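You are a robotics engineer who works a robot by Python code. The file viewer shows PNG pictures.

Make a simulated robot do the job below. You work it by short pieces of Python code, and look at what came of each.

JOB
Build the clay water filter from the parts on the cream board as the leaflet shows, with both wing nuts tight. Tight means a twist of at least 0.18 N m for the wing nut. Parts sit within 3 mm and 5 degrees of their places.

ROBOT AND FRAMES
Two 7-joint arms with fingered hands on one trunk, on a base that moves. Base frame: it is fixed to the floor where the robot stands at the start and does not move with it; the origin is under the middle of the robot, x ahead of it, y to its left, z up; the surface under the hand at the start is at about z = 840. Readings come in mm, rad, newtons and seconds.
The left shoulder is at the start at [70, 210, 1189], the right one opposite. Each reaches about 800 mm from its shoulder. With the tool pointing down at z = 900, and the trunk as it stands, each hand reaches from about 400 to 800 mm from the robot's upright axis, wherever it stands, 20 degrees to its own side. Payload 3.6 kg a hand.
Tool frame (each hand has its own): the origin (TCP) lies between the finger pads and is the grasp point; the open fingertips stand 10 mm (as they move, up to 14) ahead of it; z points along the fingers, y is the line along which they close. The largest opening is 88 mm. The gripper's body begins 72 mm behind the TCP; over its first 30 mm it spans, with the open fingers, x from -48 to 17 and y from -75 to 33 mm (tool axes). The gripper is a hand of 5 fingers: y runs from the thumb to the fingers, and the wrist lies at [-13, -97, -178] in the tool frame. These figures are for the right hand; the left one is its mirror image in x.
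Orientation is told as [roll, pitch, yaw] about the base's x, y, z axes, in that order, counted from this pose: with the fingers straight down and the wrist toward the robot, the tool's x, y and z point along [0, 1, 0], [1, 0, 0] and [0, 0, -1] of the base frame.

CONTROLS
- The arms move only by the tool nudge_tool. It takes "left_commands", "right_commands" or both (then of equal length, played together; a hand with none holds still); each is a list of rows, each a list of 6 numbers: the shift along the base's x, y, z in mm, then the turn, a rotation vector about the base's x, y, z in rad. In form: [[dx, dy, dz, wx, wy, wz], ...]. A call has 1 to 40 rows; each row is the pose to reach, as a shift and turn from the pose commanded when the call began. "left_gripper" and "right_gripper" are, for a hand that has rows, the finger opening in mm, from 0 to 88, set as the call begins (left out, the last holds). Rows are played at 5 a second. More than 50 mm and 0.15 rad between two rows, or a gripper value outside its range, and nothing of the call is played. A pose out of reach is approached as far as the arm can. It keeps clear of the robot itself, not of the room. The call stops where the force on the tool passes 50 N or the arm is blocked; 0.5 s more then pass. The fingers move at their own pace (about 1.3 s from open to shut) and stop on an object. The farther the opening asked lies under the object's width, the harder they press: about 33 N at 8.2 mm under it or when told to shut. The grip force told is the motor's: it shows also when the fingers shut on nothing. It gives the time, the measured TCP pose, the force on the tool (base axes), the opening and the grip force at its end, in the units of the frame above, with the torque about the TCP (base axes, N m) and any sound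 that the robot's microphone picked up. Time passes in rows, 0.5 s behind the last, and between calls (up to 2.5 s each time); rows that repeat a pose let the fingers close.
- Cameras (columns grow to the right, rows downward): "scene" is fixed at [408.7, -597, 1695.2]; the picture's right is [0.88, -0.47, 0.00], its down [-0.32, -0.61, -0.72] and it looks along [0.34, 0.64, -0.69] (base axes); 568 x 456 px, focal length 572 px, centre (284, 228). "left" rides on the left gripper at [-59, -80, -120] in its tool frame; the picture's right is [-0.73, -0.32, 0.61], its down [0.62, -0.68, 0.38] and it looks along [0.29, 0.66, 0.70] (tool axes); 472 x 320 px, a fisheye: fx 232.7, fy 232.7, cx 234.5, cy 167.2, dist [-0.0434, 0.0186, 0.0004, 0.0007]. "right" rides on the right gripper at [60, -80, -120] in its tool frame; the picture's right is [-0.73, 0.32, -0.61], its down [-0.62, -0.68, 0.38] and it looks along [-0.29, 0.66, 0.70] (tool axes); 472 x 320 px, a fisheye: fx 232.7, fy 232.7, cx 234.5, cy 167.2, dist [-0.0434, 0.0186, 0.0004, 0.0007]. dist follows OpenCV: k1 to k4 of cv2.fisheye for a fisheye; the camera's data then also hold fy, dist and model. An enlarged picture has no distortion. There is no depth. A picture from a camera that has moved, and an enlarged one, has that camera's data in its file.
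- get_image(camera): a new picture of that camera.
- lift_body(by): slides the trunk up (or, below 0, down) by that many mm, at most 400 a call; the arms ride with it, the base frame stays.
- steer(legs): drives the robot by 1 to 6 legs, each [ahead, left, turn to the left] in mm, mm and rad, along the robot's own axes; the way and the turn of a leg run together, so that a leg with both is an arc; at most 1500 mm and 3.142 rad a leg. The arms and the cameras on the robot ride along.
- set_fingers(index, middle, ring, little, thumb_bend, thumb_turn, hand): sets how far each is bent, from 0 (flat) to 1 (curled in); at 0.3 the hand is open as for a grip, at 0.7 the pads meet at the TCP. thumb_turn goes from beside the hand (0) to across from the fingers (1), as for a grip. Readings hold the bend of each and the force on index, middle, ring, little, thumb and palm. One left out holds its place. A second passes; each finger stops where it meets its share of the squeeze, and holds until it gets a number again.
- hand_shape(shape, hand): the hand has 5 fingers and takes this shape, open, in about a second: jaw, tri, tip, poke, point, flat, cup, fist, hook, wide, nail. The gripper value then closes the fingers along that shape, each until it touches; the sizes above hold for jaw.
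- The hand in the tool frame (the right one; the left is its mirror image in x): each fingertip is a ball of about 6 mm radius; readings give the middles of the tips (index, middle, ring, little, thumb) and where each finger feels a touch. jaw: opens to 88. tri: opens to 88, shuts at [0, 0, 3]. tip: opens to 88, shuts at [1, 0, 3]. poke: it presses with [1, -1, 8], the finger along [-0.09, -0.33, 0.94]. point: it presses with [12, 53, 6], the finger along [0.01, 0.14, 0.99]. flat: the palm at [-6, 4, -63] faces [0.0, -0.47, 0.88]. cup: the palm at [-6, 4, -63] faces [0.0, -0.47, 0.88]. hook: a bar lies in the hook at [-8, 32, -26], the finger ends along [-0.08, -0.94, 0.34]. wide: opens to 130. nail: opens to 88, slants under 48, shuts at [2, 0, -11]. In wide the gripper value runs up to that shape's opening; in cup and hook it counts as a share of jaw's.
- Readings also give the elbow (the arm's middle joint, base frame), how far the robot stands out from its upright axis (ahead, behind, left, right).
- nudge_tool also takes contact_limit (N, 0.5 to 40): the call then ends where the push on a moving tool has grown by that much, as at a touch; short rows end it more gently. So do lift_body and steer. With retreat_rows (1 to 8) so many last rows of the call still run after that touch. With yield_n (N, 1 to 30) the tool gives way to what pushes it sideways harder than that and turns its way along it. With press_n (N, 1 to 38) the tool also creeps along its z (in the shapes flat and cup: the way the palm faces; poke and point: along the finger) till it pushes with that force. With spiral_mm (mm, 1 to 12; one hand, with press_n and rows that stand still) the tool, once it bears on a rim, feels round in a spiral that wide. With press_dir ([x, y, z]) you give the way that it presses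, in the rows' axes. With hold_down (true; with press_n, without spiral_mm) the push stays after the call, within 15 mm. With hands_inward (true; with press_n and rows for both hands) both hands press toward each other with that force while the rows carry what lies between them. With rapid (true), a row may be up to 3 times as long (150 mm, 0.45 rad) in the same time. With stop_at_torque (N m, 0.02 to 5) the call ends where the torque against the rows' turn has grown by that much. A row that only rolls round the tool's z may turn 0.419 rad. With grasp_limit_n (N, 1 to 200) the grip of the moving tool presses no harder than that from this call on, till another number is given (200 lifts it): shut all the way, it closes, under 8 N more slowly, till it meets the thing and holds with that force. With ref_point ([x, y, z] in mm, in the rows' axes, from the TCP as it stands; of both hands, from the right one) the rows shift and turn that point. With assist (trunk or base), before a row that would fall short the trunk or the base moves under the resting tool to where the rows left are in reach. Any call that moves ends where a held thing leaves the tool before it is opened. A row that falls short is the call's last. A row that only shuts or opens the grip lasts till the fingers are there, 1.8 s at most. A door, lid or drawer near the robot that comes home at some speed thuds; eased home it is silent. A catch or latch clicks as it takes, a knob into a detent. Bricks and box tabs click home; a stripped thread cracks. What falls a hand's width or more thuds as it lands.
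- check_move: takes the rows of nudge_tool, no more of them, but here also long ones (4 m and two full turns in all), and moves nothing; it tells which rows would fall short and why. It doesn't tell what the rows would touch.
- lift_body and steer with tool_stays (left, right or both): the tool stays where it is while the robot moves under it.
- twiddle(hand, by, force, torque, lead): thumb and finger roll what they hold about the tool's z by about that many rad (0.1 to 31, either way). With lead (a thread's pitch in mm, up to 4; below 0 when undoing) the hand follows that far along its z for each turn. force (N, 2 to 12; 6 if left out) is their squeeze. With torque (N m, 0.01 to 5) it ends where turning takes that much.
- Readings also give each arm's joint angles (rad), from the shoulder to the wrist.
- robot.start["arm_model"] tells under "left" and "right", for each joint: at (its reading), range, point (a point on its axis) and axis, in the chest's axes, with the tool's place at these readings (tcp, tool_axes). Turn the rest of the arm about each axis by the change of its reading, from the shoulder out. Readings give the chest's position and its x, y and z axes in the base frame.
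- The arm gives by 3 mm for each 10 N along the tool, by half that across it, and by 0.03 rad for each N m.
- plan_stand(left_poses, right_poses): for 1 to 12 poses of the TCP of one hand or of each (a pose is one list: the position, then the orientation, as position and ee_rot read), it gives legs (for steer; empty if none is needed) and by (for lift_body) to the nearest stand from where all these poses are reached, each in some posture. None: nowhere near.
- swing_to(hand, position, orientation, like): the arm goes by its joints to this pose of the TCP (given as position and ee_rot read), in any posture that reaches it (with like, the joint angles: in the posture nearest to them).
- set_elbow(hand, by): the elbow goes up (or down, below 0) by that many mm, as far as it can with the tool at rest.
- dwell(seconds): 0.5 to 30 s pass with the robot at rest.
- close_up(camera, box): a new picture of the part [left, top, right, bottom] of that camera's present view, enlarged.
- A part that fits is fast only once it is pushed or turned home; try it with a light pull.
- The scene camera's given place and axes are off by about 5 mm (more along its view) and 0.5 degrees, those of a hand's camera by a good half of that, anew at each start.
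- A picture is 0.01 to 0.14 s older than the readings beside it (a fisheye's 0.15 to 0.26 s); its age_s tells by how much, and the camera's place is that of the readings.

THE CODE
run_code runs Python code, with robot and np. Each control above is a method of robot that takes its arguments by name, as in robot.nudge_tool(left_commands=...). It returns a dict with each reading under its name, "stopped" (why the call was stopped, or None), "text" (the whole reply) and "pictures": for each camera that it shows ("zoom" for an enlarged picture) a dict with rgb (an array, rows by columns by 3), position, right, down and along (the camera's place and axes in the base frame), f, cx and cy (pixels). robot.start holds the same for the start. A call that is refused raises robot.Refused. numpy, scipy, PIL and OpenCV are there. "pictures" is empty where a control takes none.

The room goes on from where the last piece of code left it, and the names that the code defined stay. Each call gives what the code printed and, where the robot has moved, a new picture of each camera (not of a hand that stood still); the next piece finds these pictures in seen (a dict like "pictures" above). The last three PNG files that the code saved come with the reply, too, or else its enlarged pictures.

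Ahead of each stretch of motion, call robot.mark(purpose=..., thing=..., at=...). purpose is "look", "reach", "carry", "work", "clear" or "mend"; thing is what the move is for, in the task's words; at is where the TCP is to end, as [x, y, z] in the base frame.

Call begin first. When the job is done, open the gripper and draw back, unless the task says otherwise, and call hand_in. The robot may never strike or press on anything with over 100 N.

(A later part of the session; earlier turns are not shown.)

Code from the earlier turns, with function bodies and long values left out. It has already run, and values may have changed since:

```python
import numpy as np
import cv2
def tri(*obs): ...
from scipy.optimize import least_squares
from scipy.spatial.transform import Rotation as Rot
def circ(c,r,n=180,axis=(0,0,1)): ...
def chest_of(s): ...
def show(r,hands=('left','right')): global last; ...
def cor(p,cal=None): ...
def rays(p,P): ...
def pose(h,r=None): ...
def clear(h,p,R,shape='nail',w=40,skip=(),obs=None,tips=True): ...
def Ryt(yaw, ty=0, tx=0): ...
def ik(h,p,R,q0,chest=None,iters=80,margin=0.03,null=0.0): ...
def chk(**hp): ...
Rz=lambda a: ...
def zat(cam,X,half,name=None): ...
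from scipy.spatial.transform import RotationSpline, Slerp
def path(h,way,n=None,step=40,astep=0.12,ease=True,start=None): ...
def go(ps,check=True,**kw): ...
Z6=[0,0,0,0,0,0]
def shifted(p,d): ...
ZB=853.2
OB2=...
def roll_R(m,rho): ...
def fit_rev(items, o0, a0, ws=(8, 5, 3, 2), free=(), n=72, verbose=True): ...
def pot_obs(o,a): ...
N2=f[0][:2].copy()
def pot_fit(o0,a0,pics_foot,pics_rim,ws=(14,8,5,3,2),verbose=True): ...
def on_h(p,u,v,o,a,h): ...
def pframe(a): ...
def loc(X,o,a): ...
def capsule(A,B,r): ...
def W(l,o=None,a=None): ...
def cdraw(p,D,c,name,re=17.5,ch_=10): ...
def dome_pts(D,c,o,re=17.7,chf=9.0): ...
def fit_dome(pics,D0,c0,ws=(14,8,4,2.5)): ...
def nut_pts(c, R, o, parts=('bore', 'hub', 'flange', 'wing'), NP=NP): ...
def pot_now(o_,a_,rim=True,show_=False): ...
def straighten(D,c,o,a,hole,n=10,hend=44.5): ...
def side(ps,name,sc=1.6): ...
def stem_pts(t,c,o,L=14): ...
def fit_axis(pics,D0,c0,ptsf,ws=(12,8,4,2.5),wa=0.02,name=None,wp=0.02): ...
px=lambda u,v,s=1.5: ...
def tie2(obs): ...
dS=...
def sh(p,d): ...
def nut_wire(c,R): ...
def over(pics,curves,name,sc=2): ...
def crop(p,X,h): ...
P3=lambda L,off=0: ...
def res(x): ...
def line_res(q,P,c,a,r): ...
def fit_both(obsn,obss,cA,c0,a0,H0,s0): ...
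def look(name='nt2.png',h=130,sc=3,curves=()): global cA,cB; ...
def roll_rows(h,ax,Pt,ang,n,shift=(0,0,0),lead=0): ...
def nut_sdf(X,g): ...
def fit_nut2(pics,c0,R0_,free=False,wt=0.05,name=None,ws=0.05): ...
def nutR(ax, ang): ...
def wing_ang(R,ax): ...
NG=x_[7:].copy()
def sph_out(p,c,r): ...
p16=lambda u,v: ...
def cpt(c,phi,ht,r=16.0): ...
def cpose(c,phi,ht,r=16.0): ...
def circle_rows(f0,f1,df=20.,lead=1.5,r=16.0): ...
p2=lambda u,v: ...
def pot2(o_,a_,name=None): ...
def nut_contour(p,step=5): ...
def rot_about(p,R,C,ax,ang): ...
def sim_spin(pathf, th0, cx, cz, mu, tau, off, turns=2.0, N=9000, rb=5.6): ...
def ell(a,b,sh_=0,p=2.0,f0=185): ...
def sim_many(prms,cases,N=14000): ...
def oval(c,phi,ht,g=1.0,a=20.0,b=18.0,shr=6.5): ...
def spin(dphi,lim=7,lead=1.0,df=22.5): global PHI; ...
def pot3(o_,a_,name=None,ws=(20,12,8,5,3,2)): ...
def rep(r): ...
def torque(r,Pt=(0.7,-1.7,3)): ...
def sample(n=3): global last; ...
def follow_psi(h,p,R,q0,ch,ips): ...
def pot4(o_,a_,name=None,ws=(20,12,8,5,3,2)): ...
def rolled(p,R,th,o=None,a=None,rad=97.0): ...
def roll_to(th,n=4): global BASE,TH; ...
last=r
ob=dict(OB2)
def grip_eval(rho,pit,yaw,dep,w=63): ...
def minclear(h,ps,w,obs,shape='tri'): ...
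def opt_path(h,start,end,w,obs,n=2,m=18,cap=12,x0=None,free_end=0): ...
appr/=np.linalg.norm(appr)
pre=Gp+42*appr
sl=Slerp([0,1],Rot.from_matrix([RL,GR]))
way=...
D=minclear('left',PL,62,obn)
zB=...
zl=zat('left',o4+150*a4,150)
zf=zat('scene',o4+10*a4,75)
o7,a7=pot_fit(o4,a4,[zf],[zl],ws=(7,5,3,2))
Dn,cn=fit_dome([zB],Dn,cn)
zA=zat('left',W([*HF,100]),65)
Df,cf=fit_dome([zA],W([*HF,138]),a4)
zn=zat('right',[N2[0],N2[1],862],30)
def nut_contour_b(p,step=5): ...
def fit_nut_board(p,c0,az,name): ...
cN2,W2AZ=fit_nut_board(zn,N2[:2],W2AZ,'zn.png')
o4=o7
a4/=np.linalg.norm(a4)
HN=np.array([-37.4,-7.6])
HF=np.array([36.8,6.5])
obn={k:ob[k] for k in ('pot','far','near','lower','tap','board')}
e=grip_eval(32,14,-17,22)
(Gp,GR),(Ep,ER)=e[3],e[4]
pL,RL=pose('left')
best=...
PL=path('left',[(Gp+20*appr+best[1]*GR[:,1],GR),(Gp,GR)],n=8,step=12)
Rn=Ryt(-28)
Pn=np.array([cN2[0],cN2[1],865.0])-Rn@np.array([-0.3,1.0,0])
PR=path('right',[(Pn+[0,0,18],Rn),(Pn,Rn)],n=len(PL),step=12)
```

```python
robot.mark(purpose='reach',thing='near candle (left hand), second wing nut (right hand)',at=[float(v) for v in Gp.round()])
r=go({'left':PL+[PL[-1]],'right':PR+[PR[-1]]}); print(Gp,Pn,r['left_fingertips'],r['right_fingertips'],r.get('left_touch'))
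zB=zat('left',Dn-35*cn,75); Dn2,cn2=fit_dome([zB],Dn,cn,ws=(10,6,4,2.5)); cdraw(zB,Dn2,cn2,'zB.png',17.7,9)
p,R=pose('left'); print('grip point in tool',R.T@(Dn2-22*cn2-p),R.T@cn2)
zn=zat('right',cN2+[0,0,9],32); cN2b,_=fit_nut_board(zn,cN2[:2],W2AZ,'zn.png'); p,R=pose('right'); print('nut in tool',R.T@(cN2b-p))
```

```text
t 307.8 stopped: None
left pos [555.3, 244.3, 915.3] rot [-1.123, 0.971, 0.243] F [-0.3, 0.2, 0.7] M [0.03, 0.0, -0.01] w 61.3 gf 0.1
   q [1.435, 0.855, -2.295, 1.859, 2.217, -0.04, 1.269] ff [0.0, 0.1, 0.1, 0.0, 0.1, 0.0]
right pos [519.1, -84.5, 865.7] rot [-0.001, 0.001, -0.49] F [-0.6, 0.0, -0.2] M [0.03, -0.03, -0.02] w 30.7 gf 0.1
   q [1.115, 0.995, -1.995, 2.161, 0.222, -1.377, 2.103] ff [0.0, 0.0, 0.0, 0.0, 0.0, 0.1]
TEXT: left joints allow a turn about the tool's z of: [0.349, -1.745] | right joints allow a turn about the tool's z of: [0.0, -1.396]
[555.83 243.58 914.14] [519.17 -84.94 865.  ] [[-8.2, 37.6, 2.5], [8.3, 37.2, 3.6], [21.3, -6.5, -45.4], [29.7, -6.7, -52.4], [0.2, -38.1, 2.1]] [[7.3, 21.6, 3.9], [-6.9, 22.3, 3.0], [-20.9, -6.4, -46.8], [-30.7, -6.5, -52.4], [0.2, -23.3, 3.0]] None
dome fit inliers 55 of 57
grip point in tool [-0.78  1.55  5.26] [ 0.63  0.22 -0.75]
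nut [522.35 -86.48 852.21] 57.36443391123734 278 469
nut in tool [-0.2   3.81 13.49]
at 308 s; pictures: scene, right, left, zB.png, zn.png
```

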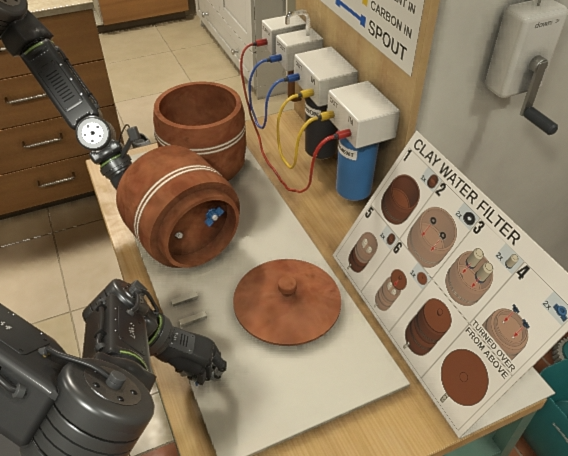

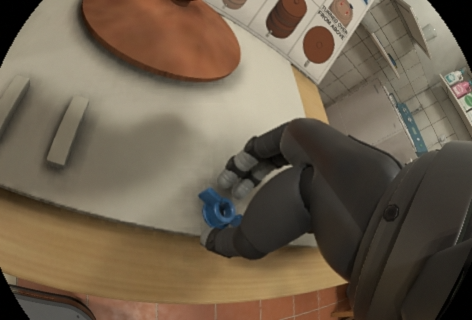

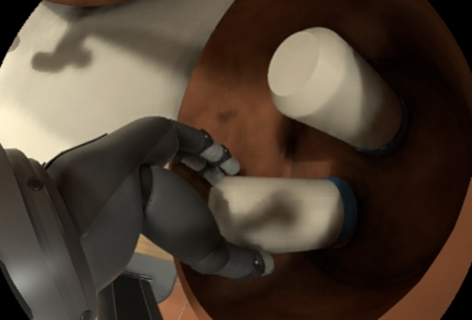

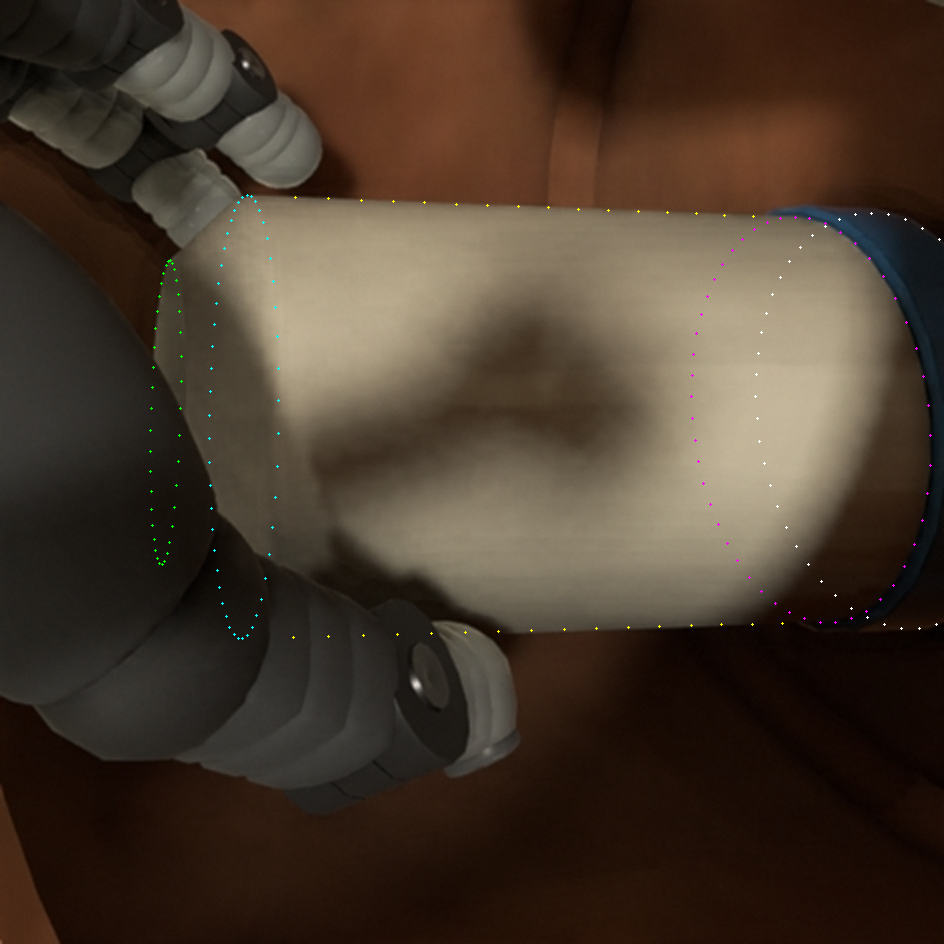

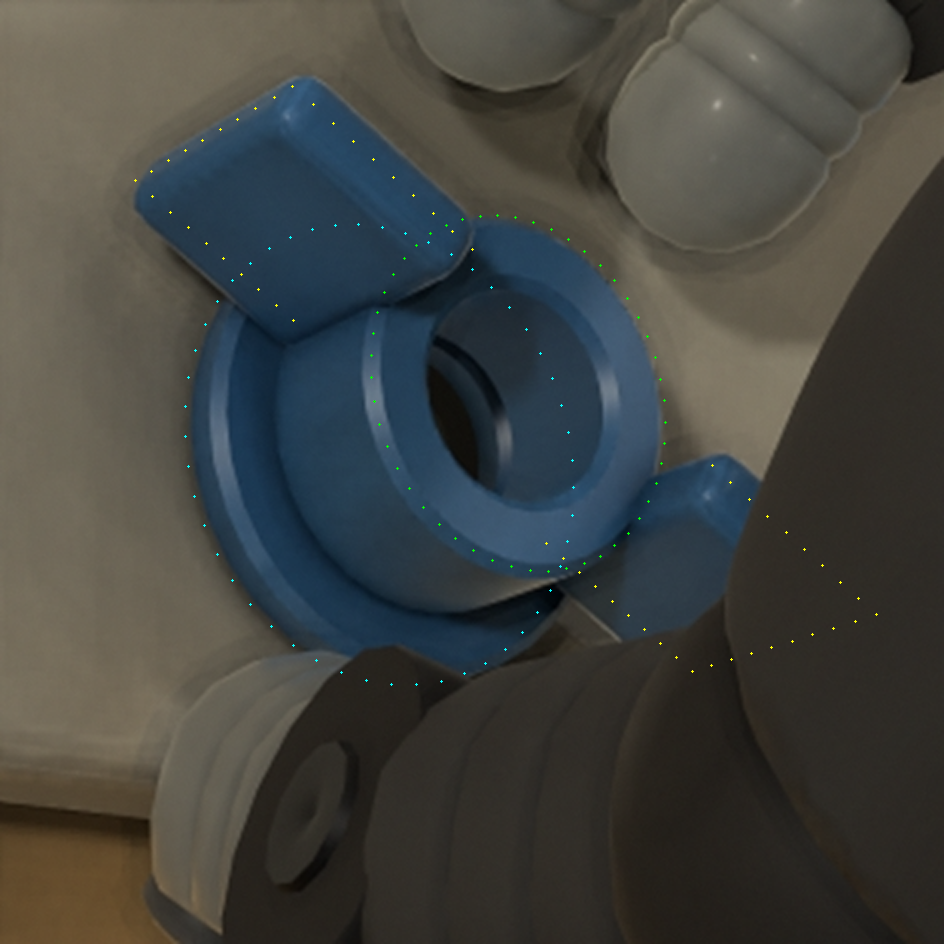

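```python
pL,RL=pose('left'); pR,RR=pose('right')
dl=RL@np.array([-0.7,0.8,1.8]); dr=RR@np.array([-1.2,1.0,0.5])
r=robot.nudge_tool(left_commands=[[*map(float,dl),0,0,0]],right_commands=[[*map(float,dr),0,0,0]]); show(r)
r=robot.nudge_tool(left_commands=[Z6],right_commands=[Z6],left_gripper=0,right_gripper=0,grasp_limit_n=14); show(r)
r=robot.dwell(seconds=0.6); show(r); print(r['left_fingertips'],r['right_fingertips'],r['left_mean force'],r['right_mean force'],r['left_touch'],r['right_touch'])
zB=zat('left',Dn-35*cn,75); Dn2,cn2=fit_dome([zB],Dn2,cn2,ws=(14,8,4,2.5)); cdraw(zB,Dn2,cn2,'zB.png',17.7,9)
print(loc(Dn2,o4,a4),loc(Dn2-109*cn2,o4,a4)); p,R=pose('left'); CD_t=R.T@(Dn2-p); CA_t=R.T@cn2; print(CD_t,CA_t)
zn=zat('right',cN2+[0,0,9],32,'zn.png')
```

```text
t 308.6 stopped: None
left pos [557.7, 241.5, 914.5] rot [-1.123, 0.971, 0.243] F [0.7, -0.5, 0.8] M [-0.02, -0.02, 0.01] w 61.3 gf 0.0
   q [1.436, 0.85, -2.295, 1.857, 2.218, -0.038, 1.271] ff [0.1, 0.1, 0.1, 0.0, 0.0, 0.0]
right pos [520.3, -85.6, 864.8] rot [-0.001, 0.001, -0.49] F [0.2, -0.6, 0.0] M [0.0, -0.03, -0.01] w 30.7 gf 0.0
   q [1.115, 1.0, -1.995, 2.162, 0.222, -1.372, 2.101] ff [0.0, 0.0, 0.1, 0.0, 0.1, 0.0]
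TEXT: left joints allow a turn about the tool's z of: [0.349, -1.745] | right joints allow a turn about the tool's z of: [0.0, -1.396]
t 310.1 stopped: None
left pos [554.9, 241.8, 915.0] rot [-1.125, 0.974, 0.241] F [0.1, 0.7, 0.5] M [-0.09, -0.02, -0.01] w 46.7 gf 13.9
   q [1.433, 0.85, -2.293, 1.857, 2.217, -0.038, 1.271] ff [6.3, 6.1, 0.0, 0.1, 12.6, 0.0]
right pos [520.2, -85.3, 864.3] rot [-0.001, 0.001, -0.49] F [0.0, 0.3, -0.1] M [-0.01, -0.01, 0.01] w 11.0 gf 9.7
   q [1.114, 0.998, -1.995, 2.161, 0.222, -1.374, 2.101] ff [5.3, 7.5, 0.0, 0.0, 10.8, 0.0]
TEXT: left joints allow a turn about the tool's z of: [0.349, -1.745] | right joints allow a turn about the tool's z of: [0.0, -1.396]
t 310.7 stopped: None
left pos [555.0, 242.0, 914.8] rot [-1.125, 0.974, 0.241] F [-0.4, -0.2, -0.9] M [-0.06, -0.03, -0.05] w 45.5 gf 13.9
   q [1.431, 0.852, -2.292, 1.857, 2.217, -0.04, 1.269] ff [6.9, 6.7, 0.0, 0.0, 13.8, 0.1]
right pos [520.3, -85.2, 864.3] rot [-0.001, 0.001, -0.49] F [-0.2, 0.4, -0.3] M [0.01, 0.0, -0.01] w 8.9 gf 11.8
   q [1.114, 0.998, -1.995, 2.161, 0.222, -1.372, 2.101] ff [3.7, 6.4, 0.0, 0.0, 8.6, 0.1]
[[-7.1, 25.8, 3.0], [7.1, 27.6, 4.5], [21.1, -5.9, -52.2], [30.9, -7.4, -58.5], [1.0, -33.2, 3.0]] [[6.6, 5.9, 3.1], [-8.2, 12.2, 2.7], [-21.0, -5.9, -51.7], [-30.4, -7.2, -56.4], [-0.3, -10.4, 1.4]] [-0.11, -0.15, 0.52] [0.11, 0.03, -0.04] [[-5.5, 22.1, 3.5], [7.2, 24.1, 2.0], None, None, [-0.1, -29.0, 2.5]] [[4.9, 3.6, 3.6], [-7.3, 9.1, 3.0], None, None, [-1.5, -6.2, 2.8]]
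dome fit inliers 53 of 56
[-55.57 -40.83 137.86] [-38.18  -5.87  36.1 ]
[ 14.24   4.97 -14.7 ] [ 0.63  0.22 -0.74]
at 311 s; pictures: scene, right, left, zB.png, zn.png
```

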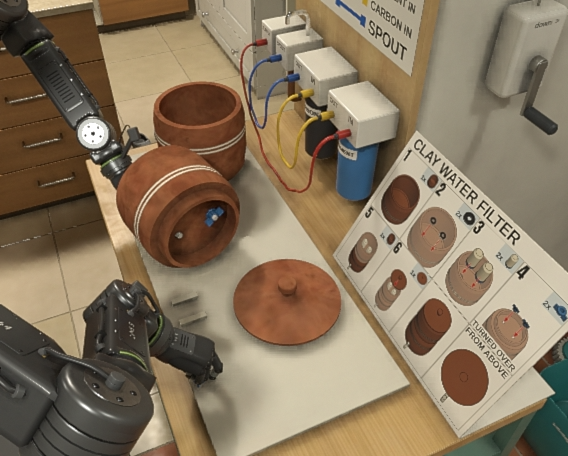

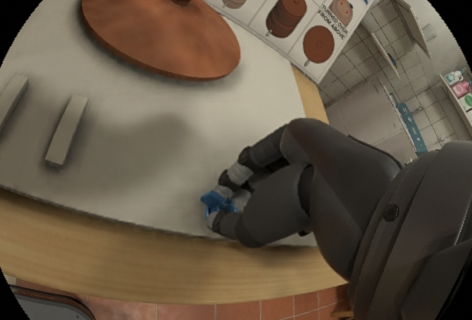

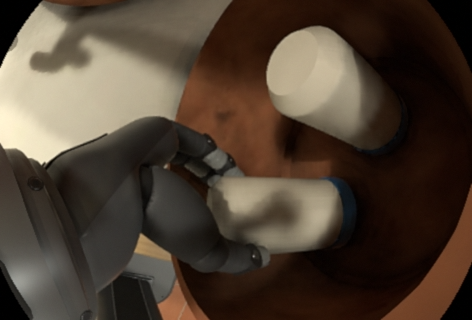

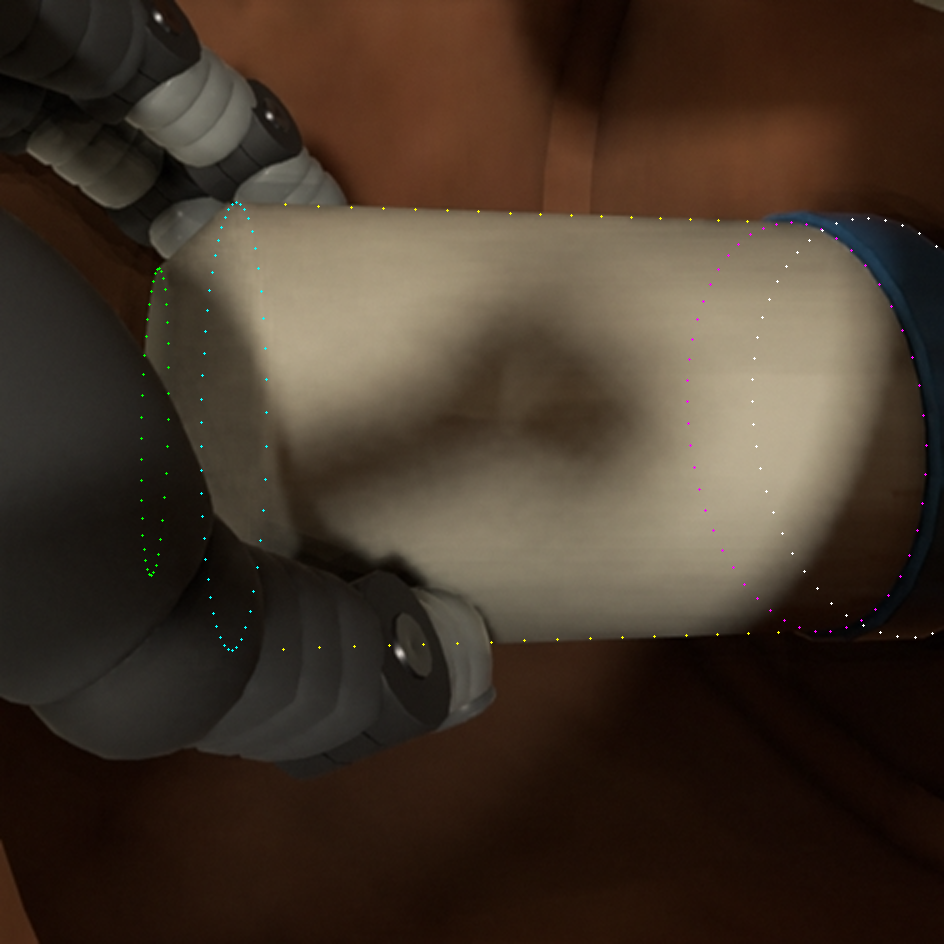

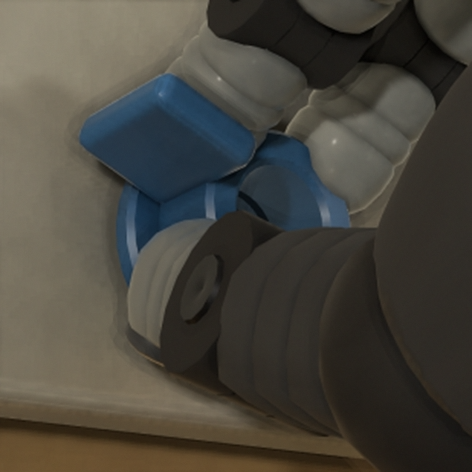

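```python
St=W([*HN,13.3]); pR,RR=pose('right'); Rs0=roll_R(a4,30); sl=Slerp([0,1],Rot.from_matrix([RR,Rs0]))
Rm=Ryt(25)
sl2=Slerp([0,1],Rot.from_matrix([Rm,Rs0]))
way=[(pR+[2,0,22],RR),(np.array([560,-60,935.]),Rm),(St-105*a4+[0,0,12],sl2(0.6).as_matrix()),(St-50*a4,Rs0)]
PR=path('right',way,step=30,astep=0.13); print(len(PR))
ob2=dict(OB2); ob2['pot']=pot_obs(o4,a4)
print([min(v[0] for v in clear('right',p,R,'tri',14,obs=ob2).values()) for p,R in PR])
ch=chest_of(last)
for nl in (0,0.05):
    q=np.array(last['right_joint angles'])
    for i,(p,R) in enumerate(PR):
        q,e1_,e2_=ik('right',p,R,q,ch,null=nl)
        if i%3==0 or i==len(PR)-1: print(nl,i,q.round(2),round(e1_,1))
PL=straighten(Dn2,cn2,o4,a4,HN,n=len(PR))
print(minclear('left',PL[::3]+[PL[-1]],48,{k:v for k,v in obn.items() if k!='near'}).round(0))
chk(left=PL,right=PR)
```

```text
25
[17.1, 32.7, 42.8, 50.9, 57.4, 62.6, 66.7, 70.1, 72.6, 73.2, 70.9, 69.0, 67.8, 67.2, 67.1, 62.9, 58.6, 55.9, 54.9, 51.2, 48.6, 44.9, 38.1, 34.1, 31.2]
0 0 [ 1.18  1.   -2.03  2.19  0.26 -1.38  2.1 ] 0.0
0 3 [ 1.32  1.12 -2.07  2.25  0.26 -1.13  1.76] 0.0
0 6 [ 1.45  1.17 -2.13  2.2   0.37 -0.8   1.37] 0.0
0 9 [ 1.58  1.11 -2.19  2.09  0.73 -0.58  1.14] 0.0
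0 12 [ 1.64  1.   -2.22  1.93  1.24 -0.46  1.08] 0.0
0 15 [ 1.56  0.92 -2.15  1.78  1.76 -0.43  0.93] 0.0
0 18 [ 1.39  0.9  -1.99  1.69  2.11 -0.45  0.88] 0.0
0 21 [ 1.2   0.88 -1.84  1.63  2.38 -0.44  0.87] 0.0
0 24 [ 1.05  0.87 -1.73  1.62  2.55 -0.42  0.87] 0.1
0.05 0 [ 1.18  1.   -2.03  2.19  0.26 -1.38  2.1 ] 0.0
0.05 3 [ 0.78  1.17 -1.45  2.25  0.26 -1.19  1.51] 0.0
0.05 6 [ 0.68  1.2  -1.24  2.2   0.47 -0.93  1.01] 0.0
0.05 9 [ 0.7   1.15 -1.15  2.09  0.84 -0.85  0.72] 0.0
0.05 12 [ 0.76  1.05 -1.11  1.93  1.15 -0.9   0.81] 0.0
0.05 15 [ 0.79  0.95 -1.11  1.78  1.39 -0.9   0.93] 0.0
0.05 18 [ 0.72  0.88 -1.06  1.69  1.58 -0.88  1.07] 0.0
0.05 21 [ 0.57  0.81 -0.95  1.63  1.71 -0.84  1.21] 0.0
0.05 24 [ 0.43  0.74 -0.83  1.62  1.75 -0.81  1.31] 0.0
[[ 3.  7. 12. 16. 16. 16. 15. 13.  9.  9.]
 [44. 40. 35. 31. 26. 22. 18. 13. 10. 10.]
 [76. 73. 71. 69. 68. 69. 70. 70. 70. 70.]
 [79. 82. 86. 91. 93. 93. 93. 95. 97. 97.]
 [24. 29. 33. 36. 40. 43. 47. 50. 53. 53.]]
every row is in reach
left fingertips at the last pose, as now bent (base frame): [[590.0, 246.0, 922.0], [579.0, 253.0, 915.0], [567.0, 294.0, 966.0], [560.0, 303.0, 966.0], [551.0, 232.0, 965.0]]
right fingertips at the last pose, as now bent (base frame): [[601.0, 95.0, 938.0], [591.0, 93.0, 926.0], [580.0, 35.0, 935.0], [572.0, 29.0, 931.0], [587.0, 91.0, 949.0]]
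at 311 s; pictures: scene
```

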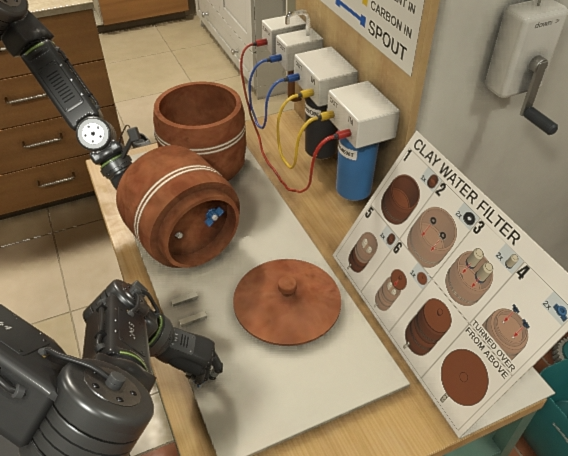

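```python
robot.mark(purpose='carry',thing='second wing nut to the near candle stem; candle held straight',at=[float(v) for v in PR[-1][0].round()])
r=go({'left':PL+[PL[-1]],'right':PR+[PR[-1]]})
print(PL[-1][0],PR[-1][0],r['left_fingertips'],r['right_fingertips'],r['right_elbow'],r.get('left_mean force'))
Sm=W([*HN,22]); zs1=zat('scene',Sm,20); zs2=zat('right',Sm,45)
pR,RR=pose('right'); Nm=pR+3*RR[:,2]; zn1=zat('scene',Nm,20); zn2=zat('right',Nm,40)
side([zs1,zs2],'st.png',1.5); side([zn1,zn2],'nt.png',1.5)
```

```text
t 316.2 stopped: None
left pos [570.6, 244.0, 941.1] rot [-0.586, 0.9, 0.508] F [-0.4, -0.5, -0.9] M [-0.03, -0.01, -0.01] w 45.2 gf 13.8
   q [1.74, 0.682, -2.423, 1.876, 1.726, -0.358, 1.883] ff [6.1, 7.3, 0.0, 0.0, 12.8, 0.0]
right pos [592.7, 89.3, 940.5] rot [1.569, 1.054, 0.154] F [-0.5, -0.1, -0.5] M [0.0, 0.01, 0.0] w 7.8 gf 14.0
   q [1.009, 0.888, -1.677, 1.641, 2.463, -0.424, 0.944] ff [1.0, 11.1, 0.0, 0.0, 12.1, 0.0]
TEXT: left joints allow a turn about the tool's z of: [2.443, -1.571] | right joints allow a turn about the tool's z of: [1.222, -1.92]
[569.71 244.09 941.37] [593.34  90.72 940.26] [[-7.1, 25.8, 3.0], [7.1, 27.6, 4.5], [20.7, -3.9, -55.2], [30.9, -4.2, -59.4], [1.0, -33.2, 3.0]] [[7.5, 5.1, 2.0], [-8.2, 12.2, 2.7], [-21.0, -3.9, -54.4], [-31.5, -3.9, -58.6], [-2.8, -10.3, 2.0]] [379.9, -269.3, 1168.1] None
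at 316 s; pictures: scene, right, left, st.png, nt.png
```

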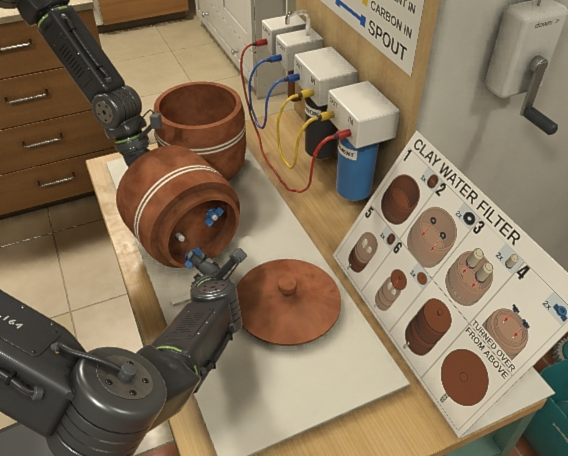

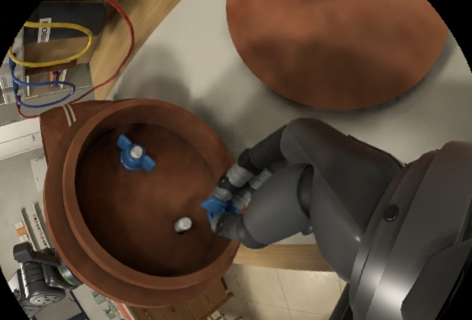

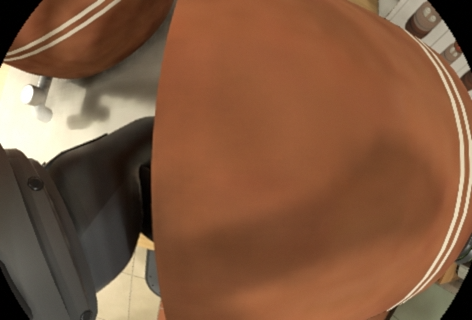

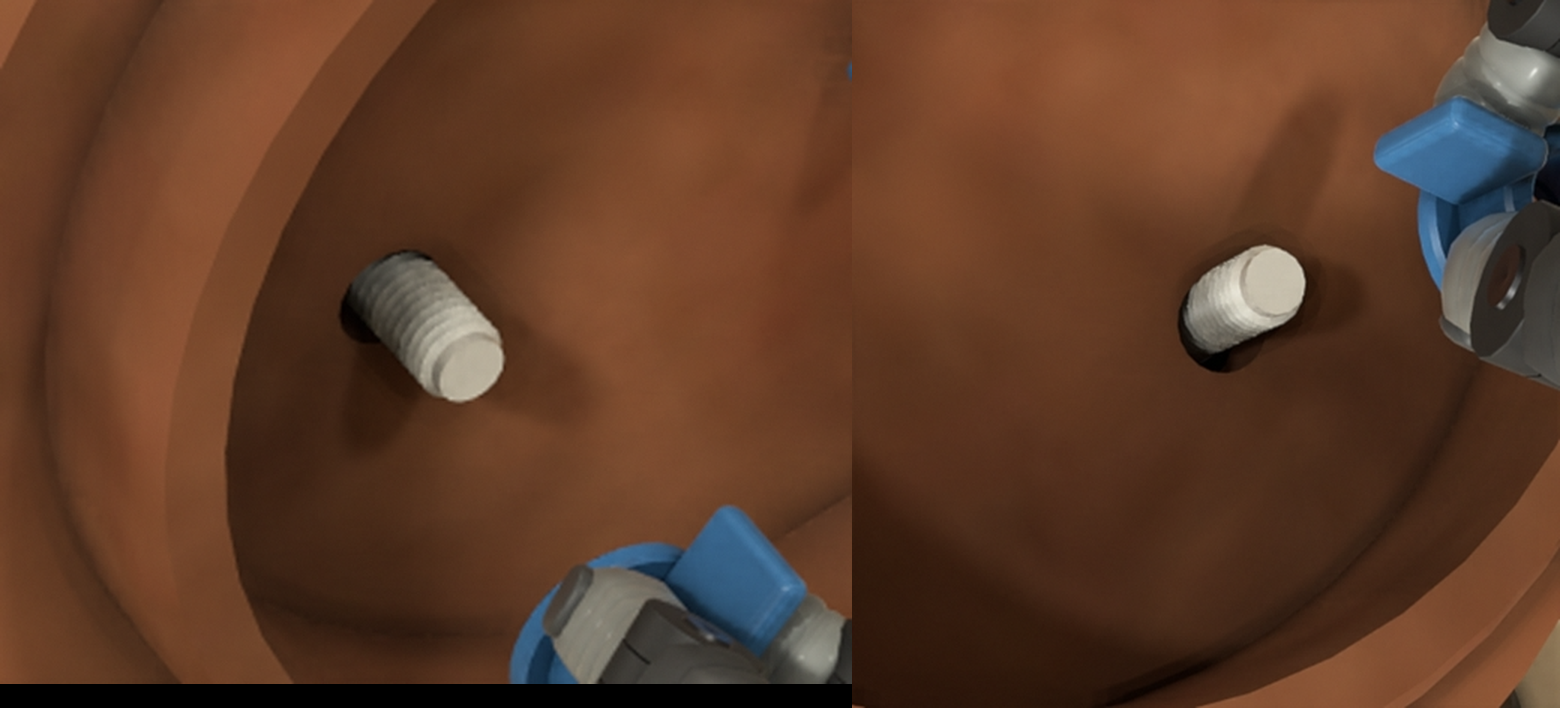

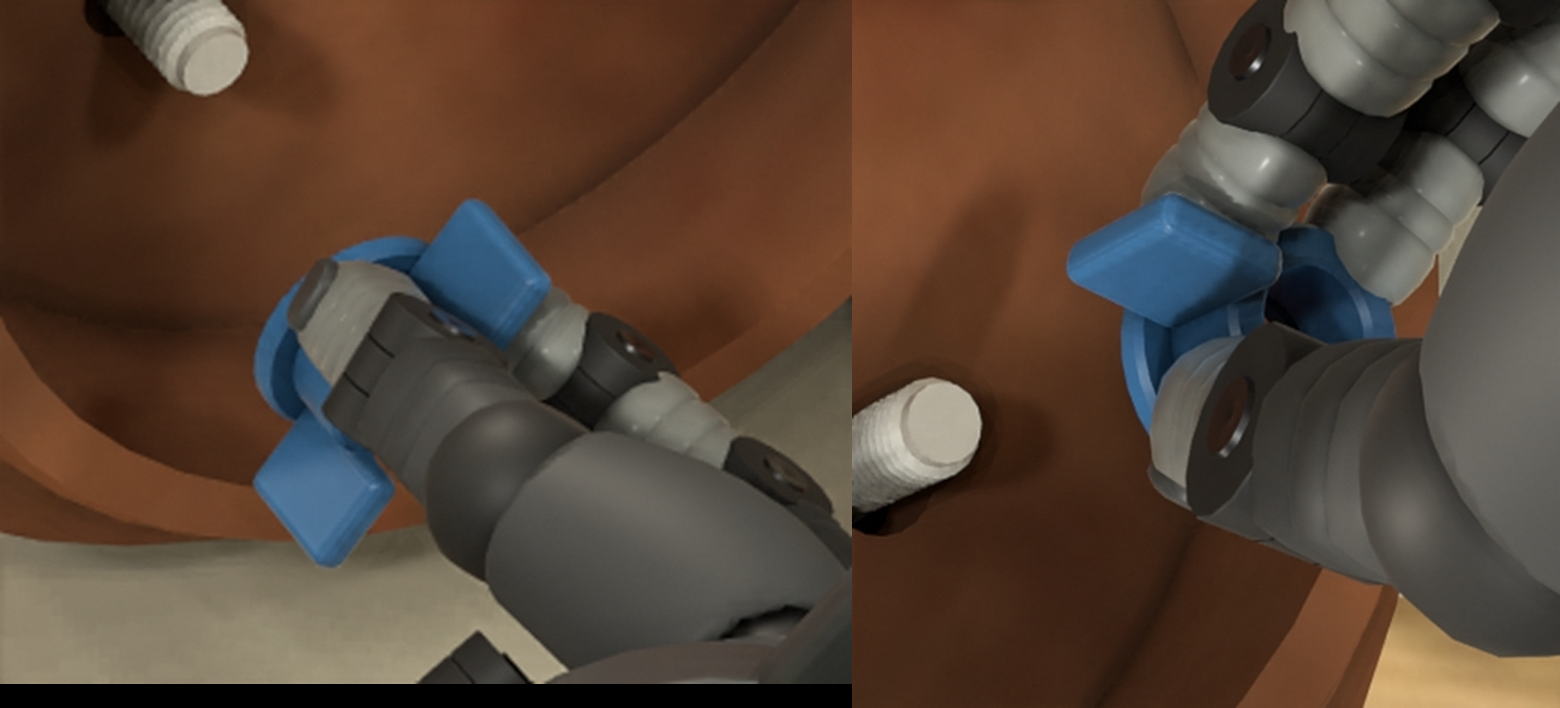

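```python
cA=crop(sh(zn1,dS),Nm,150); cB=crop(zn2,Nm,150)
Rn0=RR@Rot.from_euler('z',-15,degrees=True).as_matrix()@np.diag([1,-1,-1.])
cH,RH,x_,pp=fit_nut2([cA,cB],pR+RR@np.array([-4,1.5,11.5]),Rn0,wt=0.03,name='nt2.png',ws=0.02); print('nut in tool',RR.T@(cH-pR),RR.T@RH[:,2])
dd=dS+x_[6]*dS/np.linalg.norm(dS)
Tip,e_=tri((cor(sh(zs1,dd)),*px(470,370)),(cor(zs2),*px(1275-852,280))); print('tip',Tip,e_,loc(Tip,o4,a4))
Hc,e_=tri((cor(sh(zs1,dd)),*px(390,296)),(cor(zs2),*px(1224-852,322))); print('hole',Hc,e_,loc(Hc,o4,a4))
Tip2,sa=fit_axis([sh(zs1,dd),zs2],Tip,a4,stem_pts,name='st.png'); print(Tip2,sa.round(3),a4.round(3))
```

```text
nut: inliers 150 of 216 x [-4.25 -5.33 -7.62  0.68 -0.09 -1.32 -2.15]
nut in tool [-6.72  7.74 19.12] [ 0.    0.03 -1.  ]
tip [586.85 144.39 937.01] [0.27, 0.27] [-35.34 -10.85  17.33]
hole [582.7  157.4  938.77] [0.23, 0.23] [-37.38  -9.09  30.83]
fit inliers 61 of 70
[587.02 144.2  937.05] [-0.21  0.97  0.12] [-0.16  0.99  0.  ]
at 316 s; pictures: nt2.png, _t.png, st.png
```

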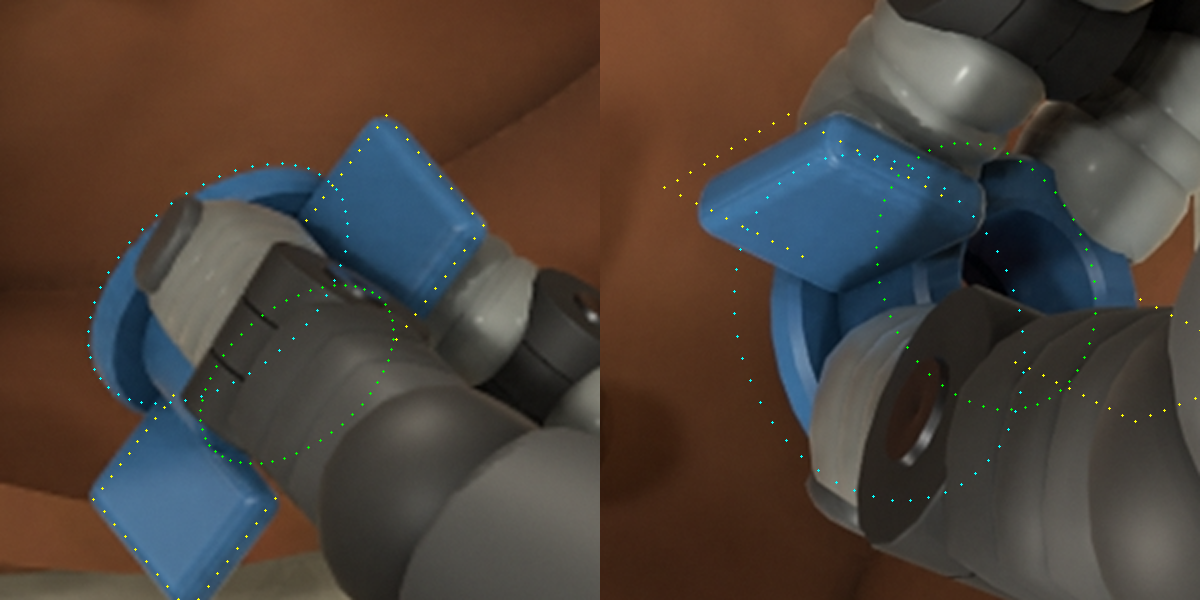

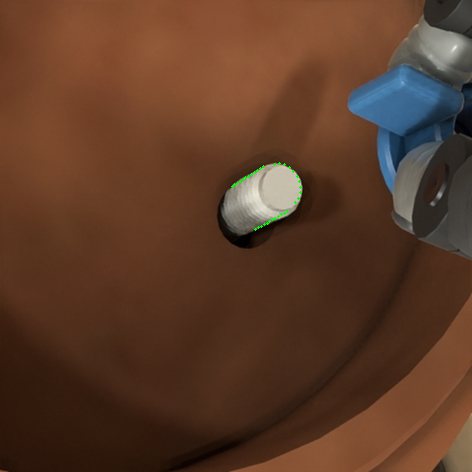

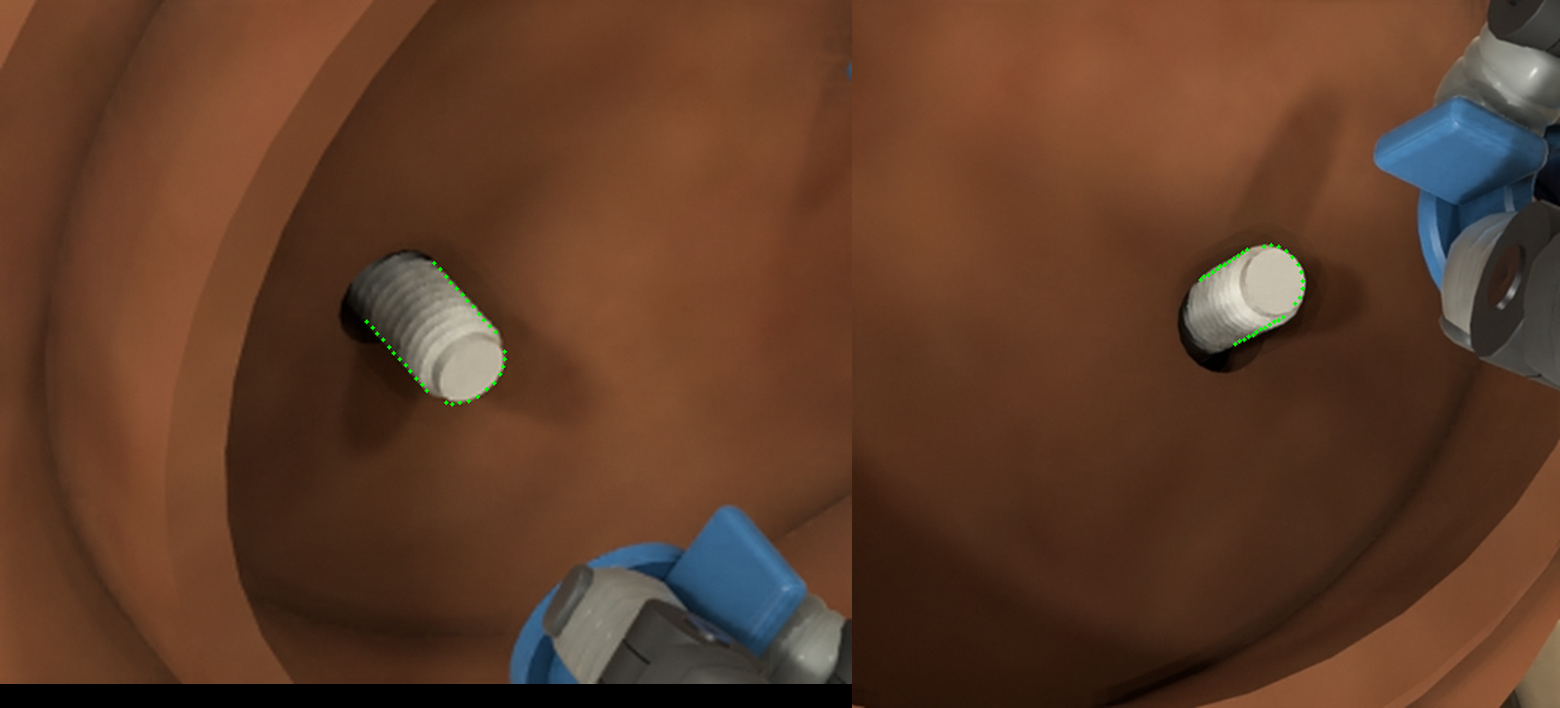

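```python
def nut_contour(p,step=5):
    im=cv2.resize(np.asarray(p['rgb']).astype(np.float32),None,fx=2,fy=2,interpolation=cv2.INTER_CUBIC); im=cv2.GaussianBlur(im,(0,0),1.0)
    m=((im[...,2]-im[...,0])>4).astype(np.uint8); m=cv2.morphologyEx(m,cv2.MORPH_OPEN,np.ones((5,5)))
    m&=cv2.dilate(((im[...,2]-im[...,0])>22).astype(np.uint8),np.ones((21,21)))
    brown=((im[...,0]>1.3*im[...,1])&(im[...,0]>im[...,2]+22)).astype(np.uint8); near=cv2.blur(brown.astype(np.float32),(21,21))
    cs,_=cv2.findContours(m,cv2.RETR_EXTERNAL,cv2.CHAIN_APPROX_NONE); P=[c[:,0] for c in cs if len(c)>80]
    if not P: return np.zeros((0,2))
    P=np.concatenate(P)[::step]; H,W_=m.shape; ok=(near[P[:,1],P[:,0]]>0.2)&(P[:,0]>2)&(P[:,1]>2)&(P[:,0]<W_-3)&(P[:,1]<H-3)
    return (P[ok]+.5)/2-.5
print(len(nut_contour(cA)),len(nut_contour(cB)))
cH1,RH1,_,_=fit_nut2([cB],pR+RR@np.array([-4,1.5,11.5]),Rn0,wt=0.3,ws=0.1); print('right only',RR.T@(cH1-pR),RR.T@RH1[:,2])
cH,RH,x_,pp=fit_nut2([cA,cB],cH1,RH1,wt=0.03,name='nt2.png',ws=0.05); print('nut in tool',RR.T@(cH-pR),RR.T@RH[:,2])
```

```text
155 84
nut: inliers 89 of 90 x [-2.86 -2.06 -0.46  0.45 -0.49 -0.78  0.  ]
right only [-6.23  4.23 11.96] [-0.02  0.03 -1.  ]
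nut: inliers 133 of 245 x [-15.   -16.06 -31.11  -0.11   0.44  -0.48 -13.68]
nut in tool [-16.73  22.34  43.78] [ 0.    0.02 -1.  ]
at 316 s; pictures: nt2.png
```

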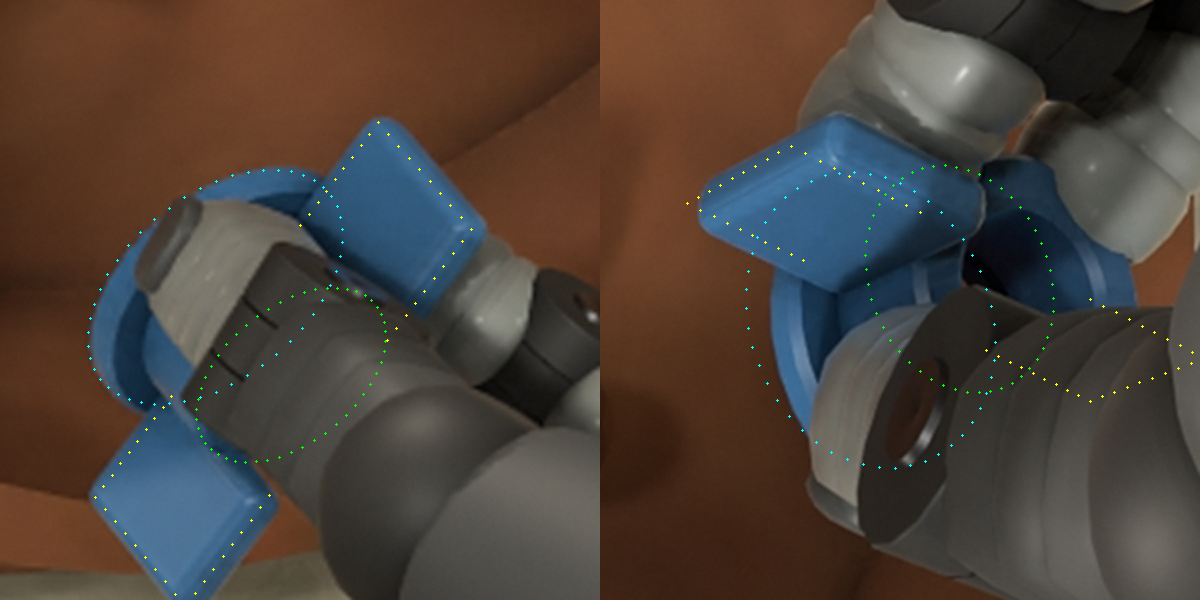

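```python
def fit_nut3(cA,cB,c0,R0_,name=None,wt=0.3):
    cb,Rb,_,_=fit_nut2([cB],c0,R0_,wt=wt,ws=0.1); ca,Ra,_,_=fit_nut2([cA],cb,Rb,wt=wt,ws=0.05)
    qa,qb=cor(cA),cor(cB); ma,mb=ca+9*Ra[:,2],cb+9*Rb[:,2]
    da=ma-qa['position']; da/=np.linalg.norm(da); db=mb-qb['position']; db/=np.linalg.norm(db); n=np.cross(da,db); ang=np.degrees(np.arcsin(np.linalg.norm(n))); n/=np.linalg.norm(n)
    d=n*((mb-ma)@n); A=np.stack([da,-db],1); t=np.linalg.lstsq(A,mb-(ma+d),rcond=None)[0]; m=mb+t[1]*db
    R=Rot.from_matrix([Ra,Rb]).mean().as_matrix(); print('rays',round(ang),'deg; tie',d.round(1),'along right ray',t[1].round(1))
    c=m-9*R[:,2]
    if name: over([shifted(cA,d),cB],[circ(c+12*R[:,2],8.8,50,R[:,2]),circ(c,11.9,50,R[:,2]),nut_wire(c,R)[-1]],name,2)
    return c,R,d
cH,RH,d_=fit_nut3(cA,cB,cH1,RH1,'nt2.png'); print('nut in tool',RR.T@(cH-pR),RR.T@RH[:,2]); dd=dS+d_
Tip,e_=tri((cor(sh(zs1,dd)),*px(470,370)),(cor(zs2),*px(1275-852,280))); print('tip',Tip,e_,loc(Tip,o4,a4),RR.T@(Tip-pR))
Hc,e_=tri((cor(sh(zs1,dd)),*px(390,296)),(cor(zs2),*px(1224-852,322))); print('hole',Hc,e_,loc(Hc,o4,a4))
```

```text
nut: inliers 90 of 90 x [-0.05 -0.05 -0.09  0.03  0.    0.01  0.  ]
nut: inliers 159 of 161 x [ 0.9  -1.73 -2.98  0.12  0.27 -0.43  0.  ]
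rays 23 deg; tie [-0.7 -1.5 -1.5] along right ray -0.7
nut in tool [-6.06  3.92 11.51] [-0.01  0.03 -1.  ]
tip [587.5  138.14 939.75] [0.62, 0.62] [-35.69  -8.11  11.05] [ 1.76  1.81 49.06]
hole [583.4  151.21 941.26] [0.6, 0.6] [-37.67  -6.6   24.61]
at 316 s; pictures: nt2.png
```

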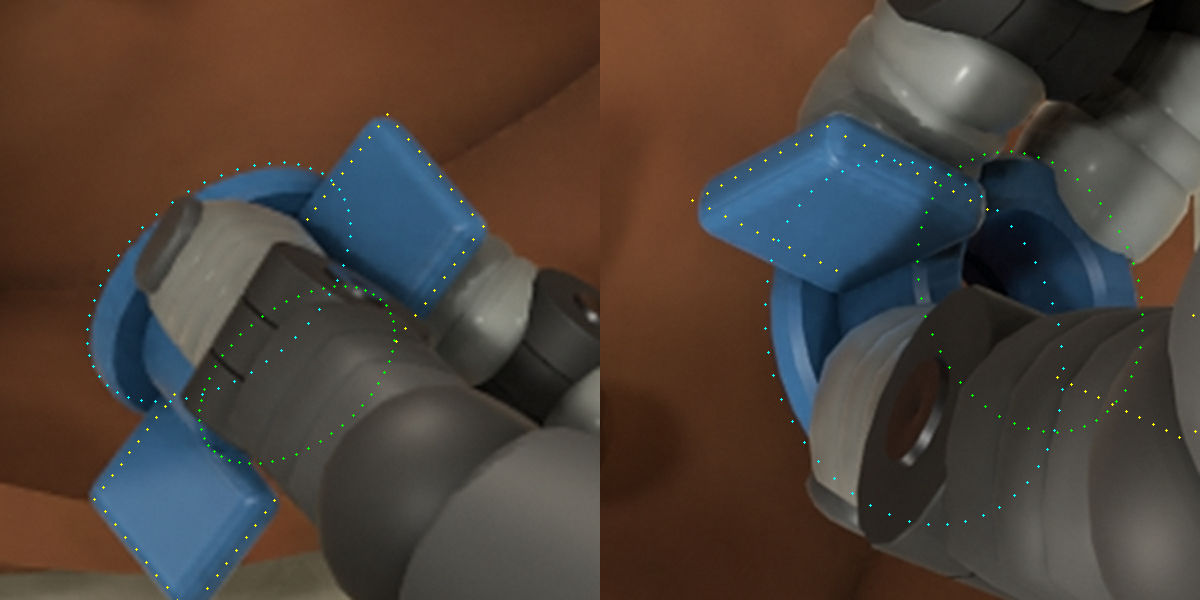

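```python
def foot_right(o_,a_,name=None):
    zr=zat('right',o_+10*a_,130)
    o,a,_=fit_rev([[72.4,0,[zr]],[78.7,0,[zr]],[96.5,20.7,[zr]]],o_,a_,ws=(9,6,4,3,2),n=120)
    if name: over([zr],[circ(o,72.4,90,a),circ(o,78.7,90,a),circ(o+20.7*a,96.5,90,a),circ(o+30.3*a,72,90,a)],name,2)
    return o,a,zr
oR,aR,zr=foot_right(o4,a4,'zr.png'); print(oR,aR.round(3))
Hc=on_h(zs2,*px(1224-852,322),oR,aR,30.3); print('hole',Hc,loc(Hc,oR,aR))
z1=zat('right',W([*HF,22]),40); c1,R1,_,_=fit_nut2([z1],W([*HF,30.3]),nutR(a4,28),wt=0.5,ws=0.02); print('nut1',loc(c1,oR,aR),wing_ang(R1,a4),np.linalg.norm(c1-Hc))
for hh in (13,15,17):
    T_=on_h(zs2,*px(1275-852,280),oR,aR,hh); print(hh,loc(T_,oR,aR),RR.T@(T_-pR))
```

```text
rh [[72.4, 0.0], [78.7, 0.0], [96.5, 20.7]] [(0, 99, 0.24), (1, 96, 0.34), (2, 90, 0.42)]
[625.1  129.39 948.09] [-0.14  0.99  0.  ]
hole [583.25 154.04 940.31] [-37.93  -7.89  30.3 ]
nut: inliers 224 of 224 x [-0.42  0.65  6.4   0.24 -0.3   0.68  0.  ]
nut1 [35.61  6.54 28.03] 29.932275361383887 74.9822525282346
13 [-35.48  -7.34  13.  ] [ 2.71  1.14 48.09]
15 [-35.6   -8.46  15.  ] [ 2.07  2.06 50.09]
17 [-35.73  -9.58  17.  ] [ 1.44  2.97 52.1 ]
at 316 s; pictures: zr.png
```

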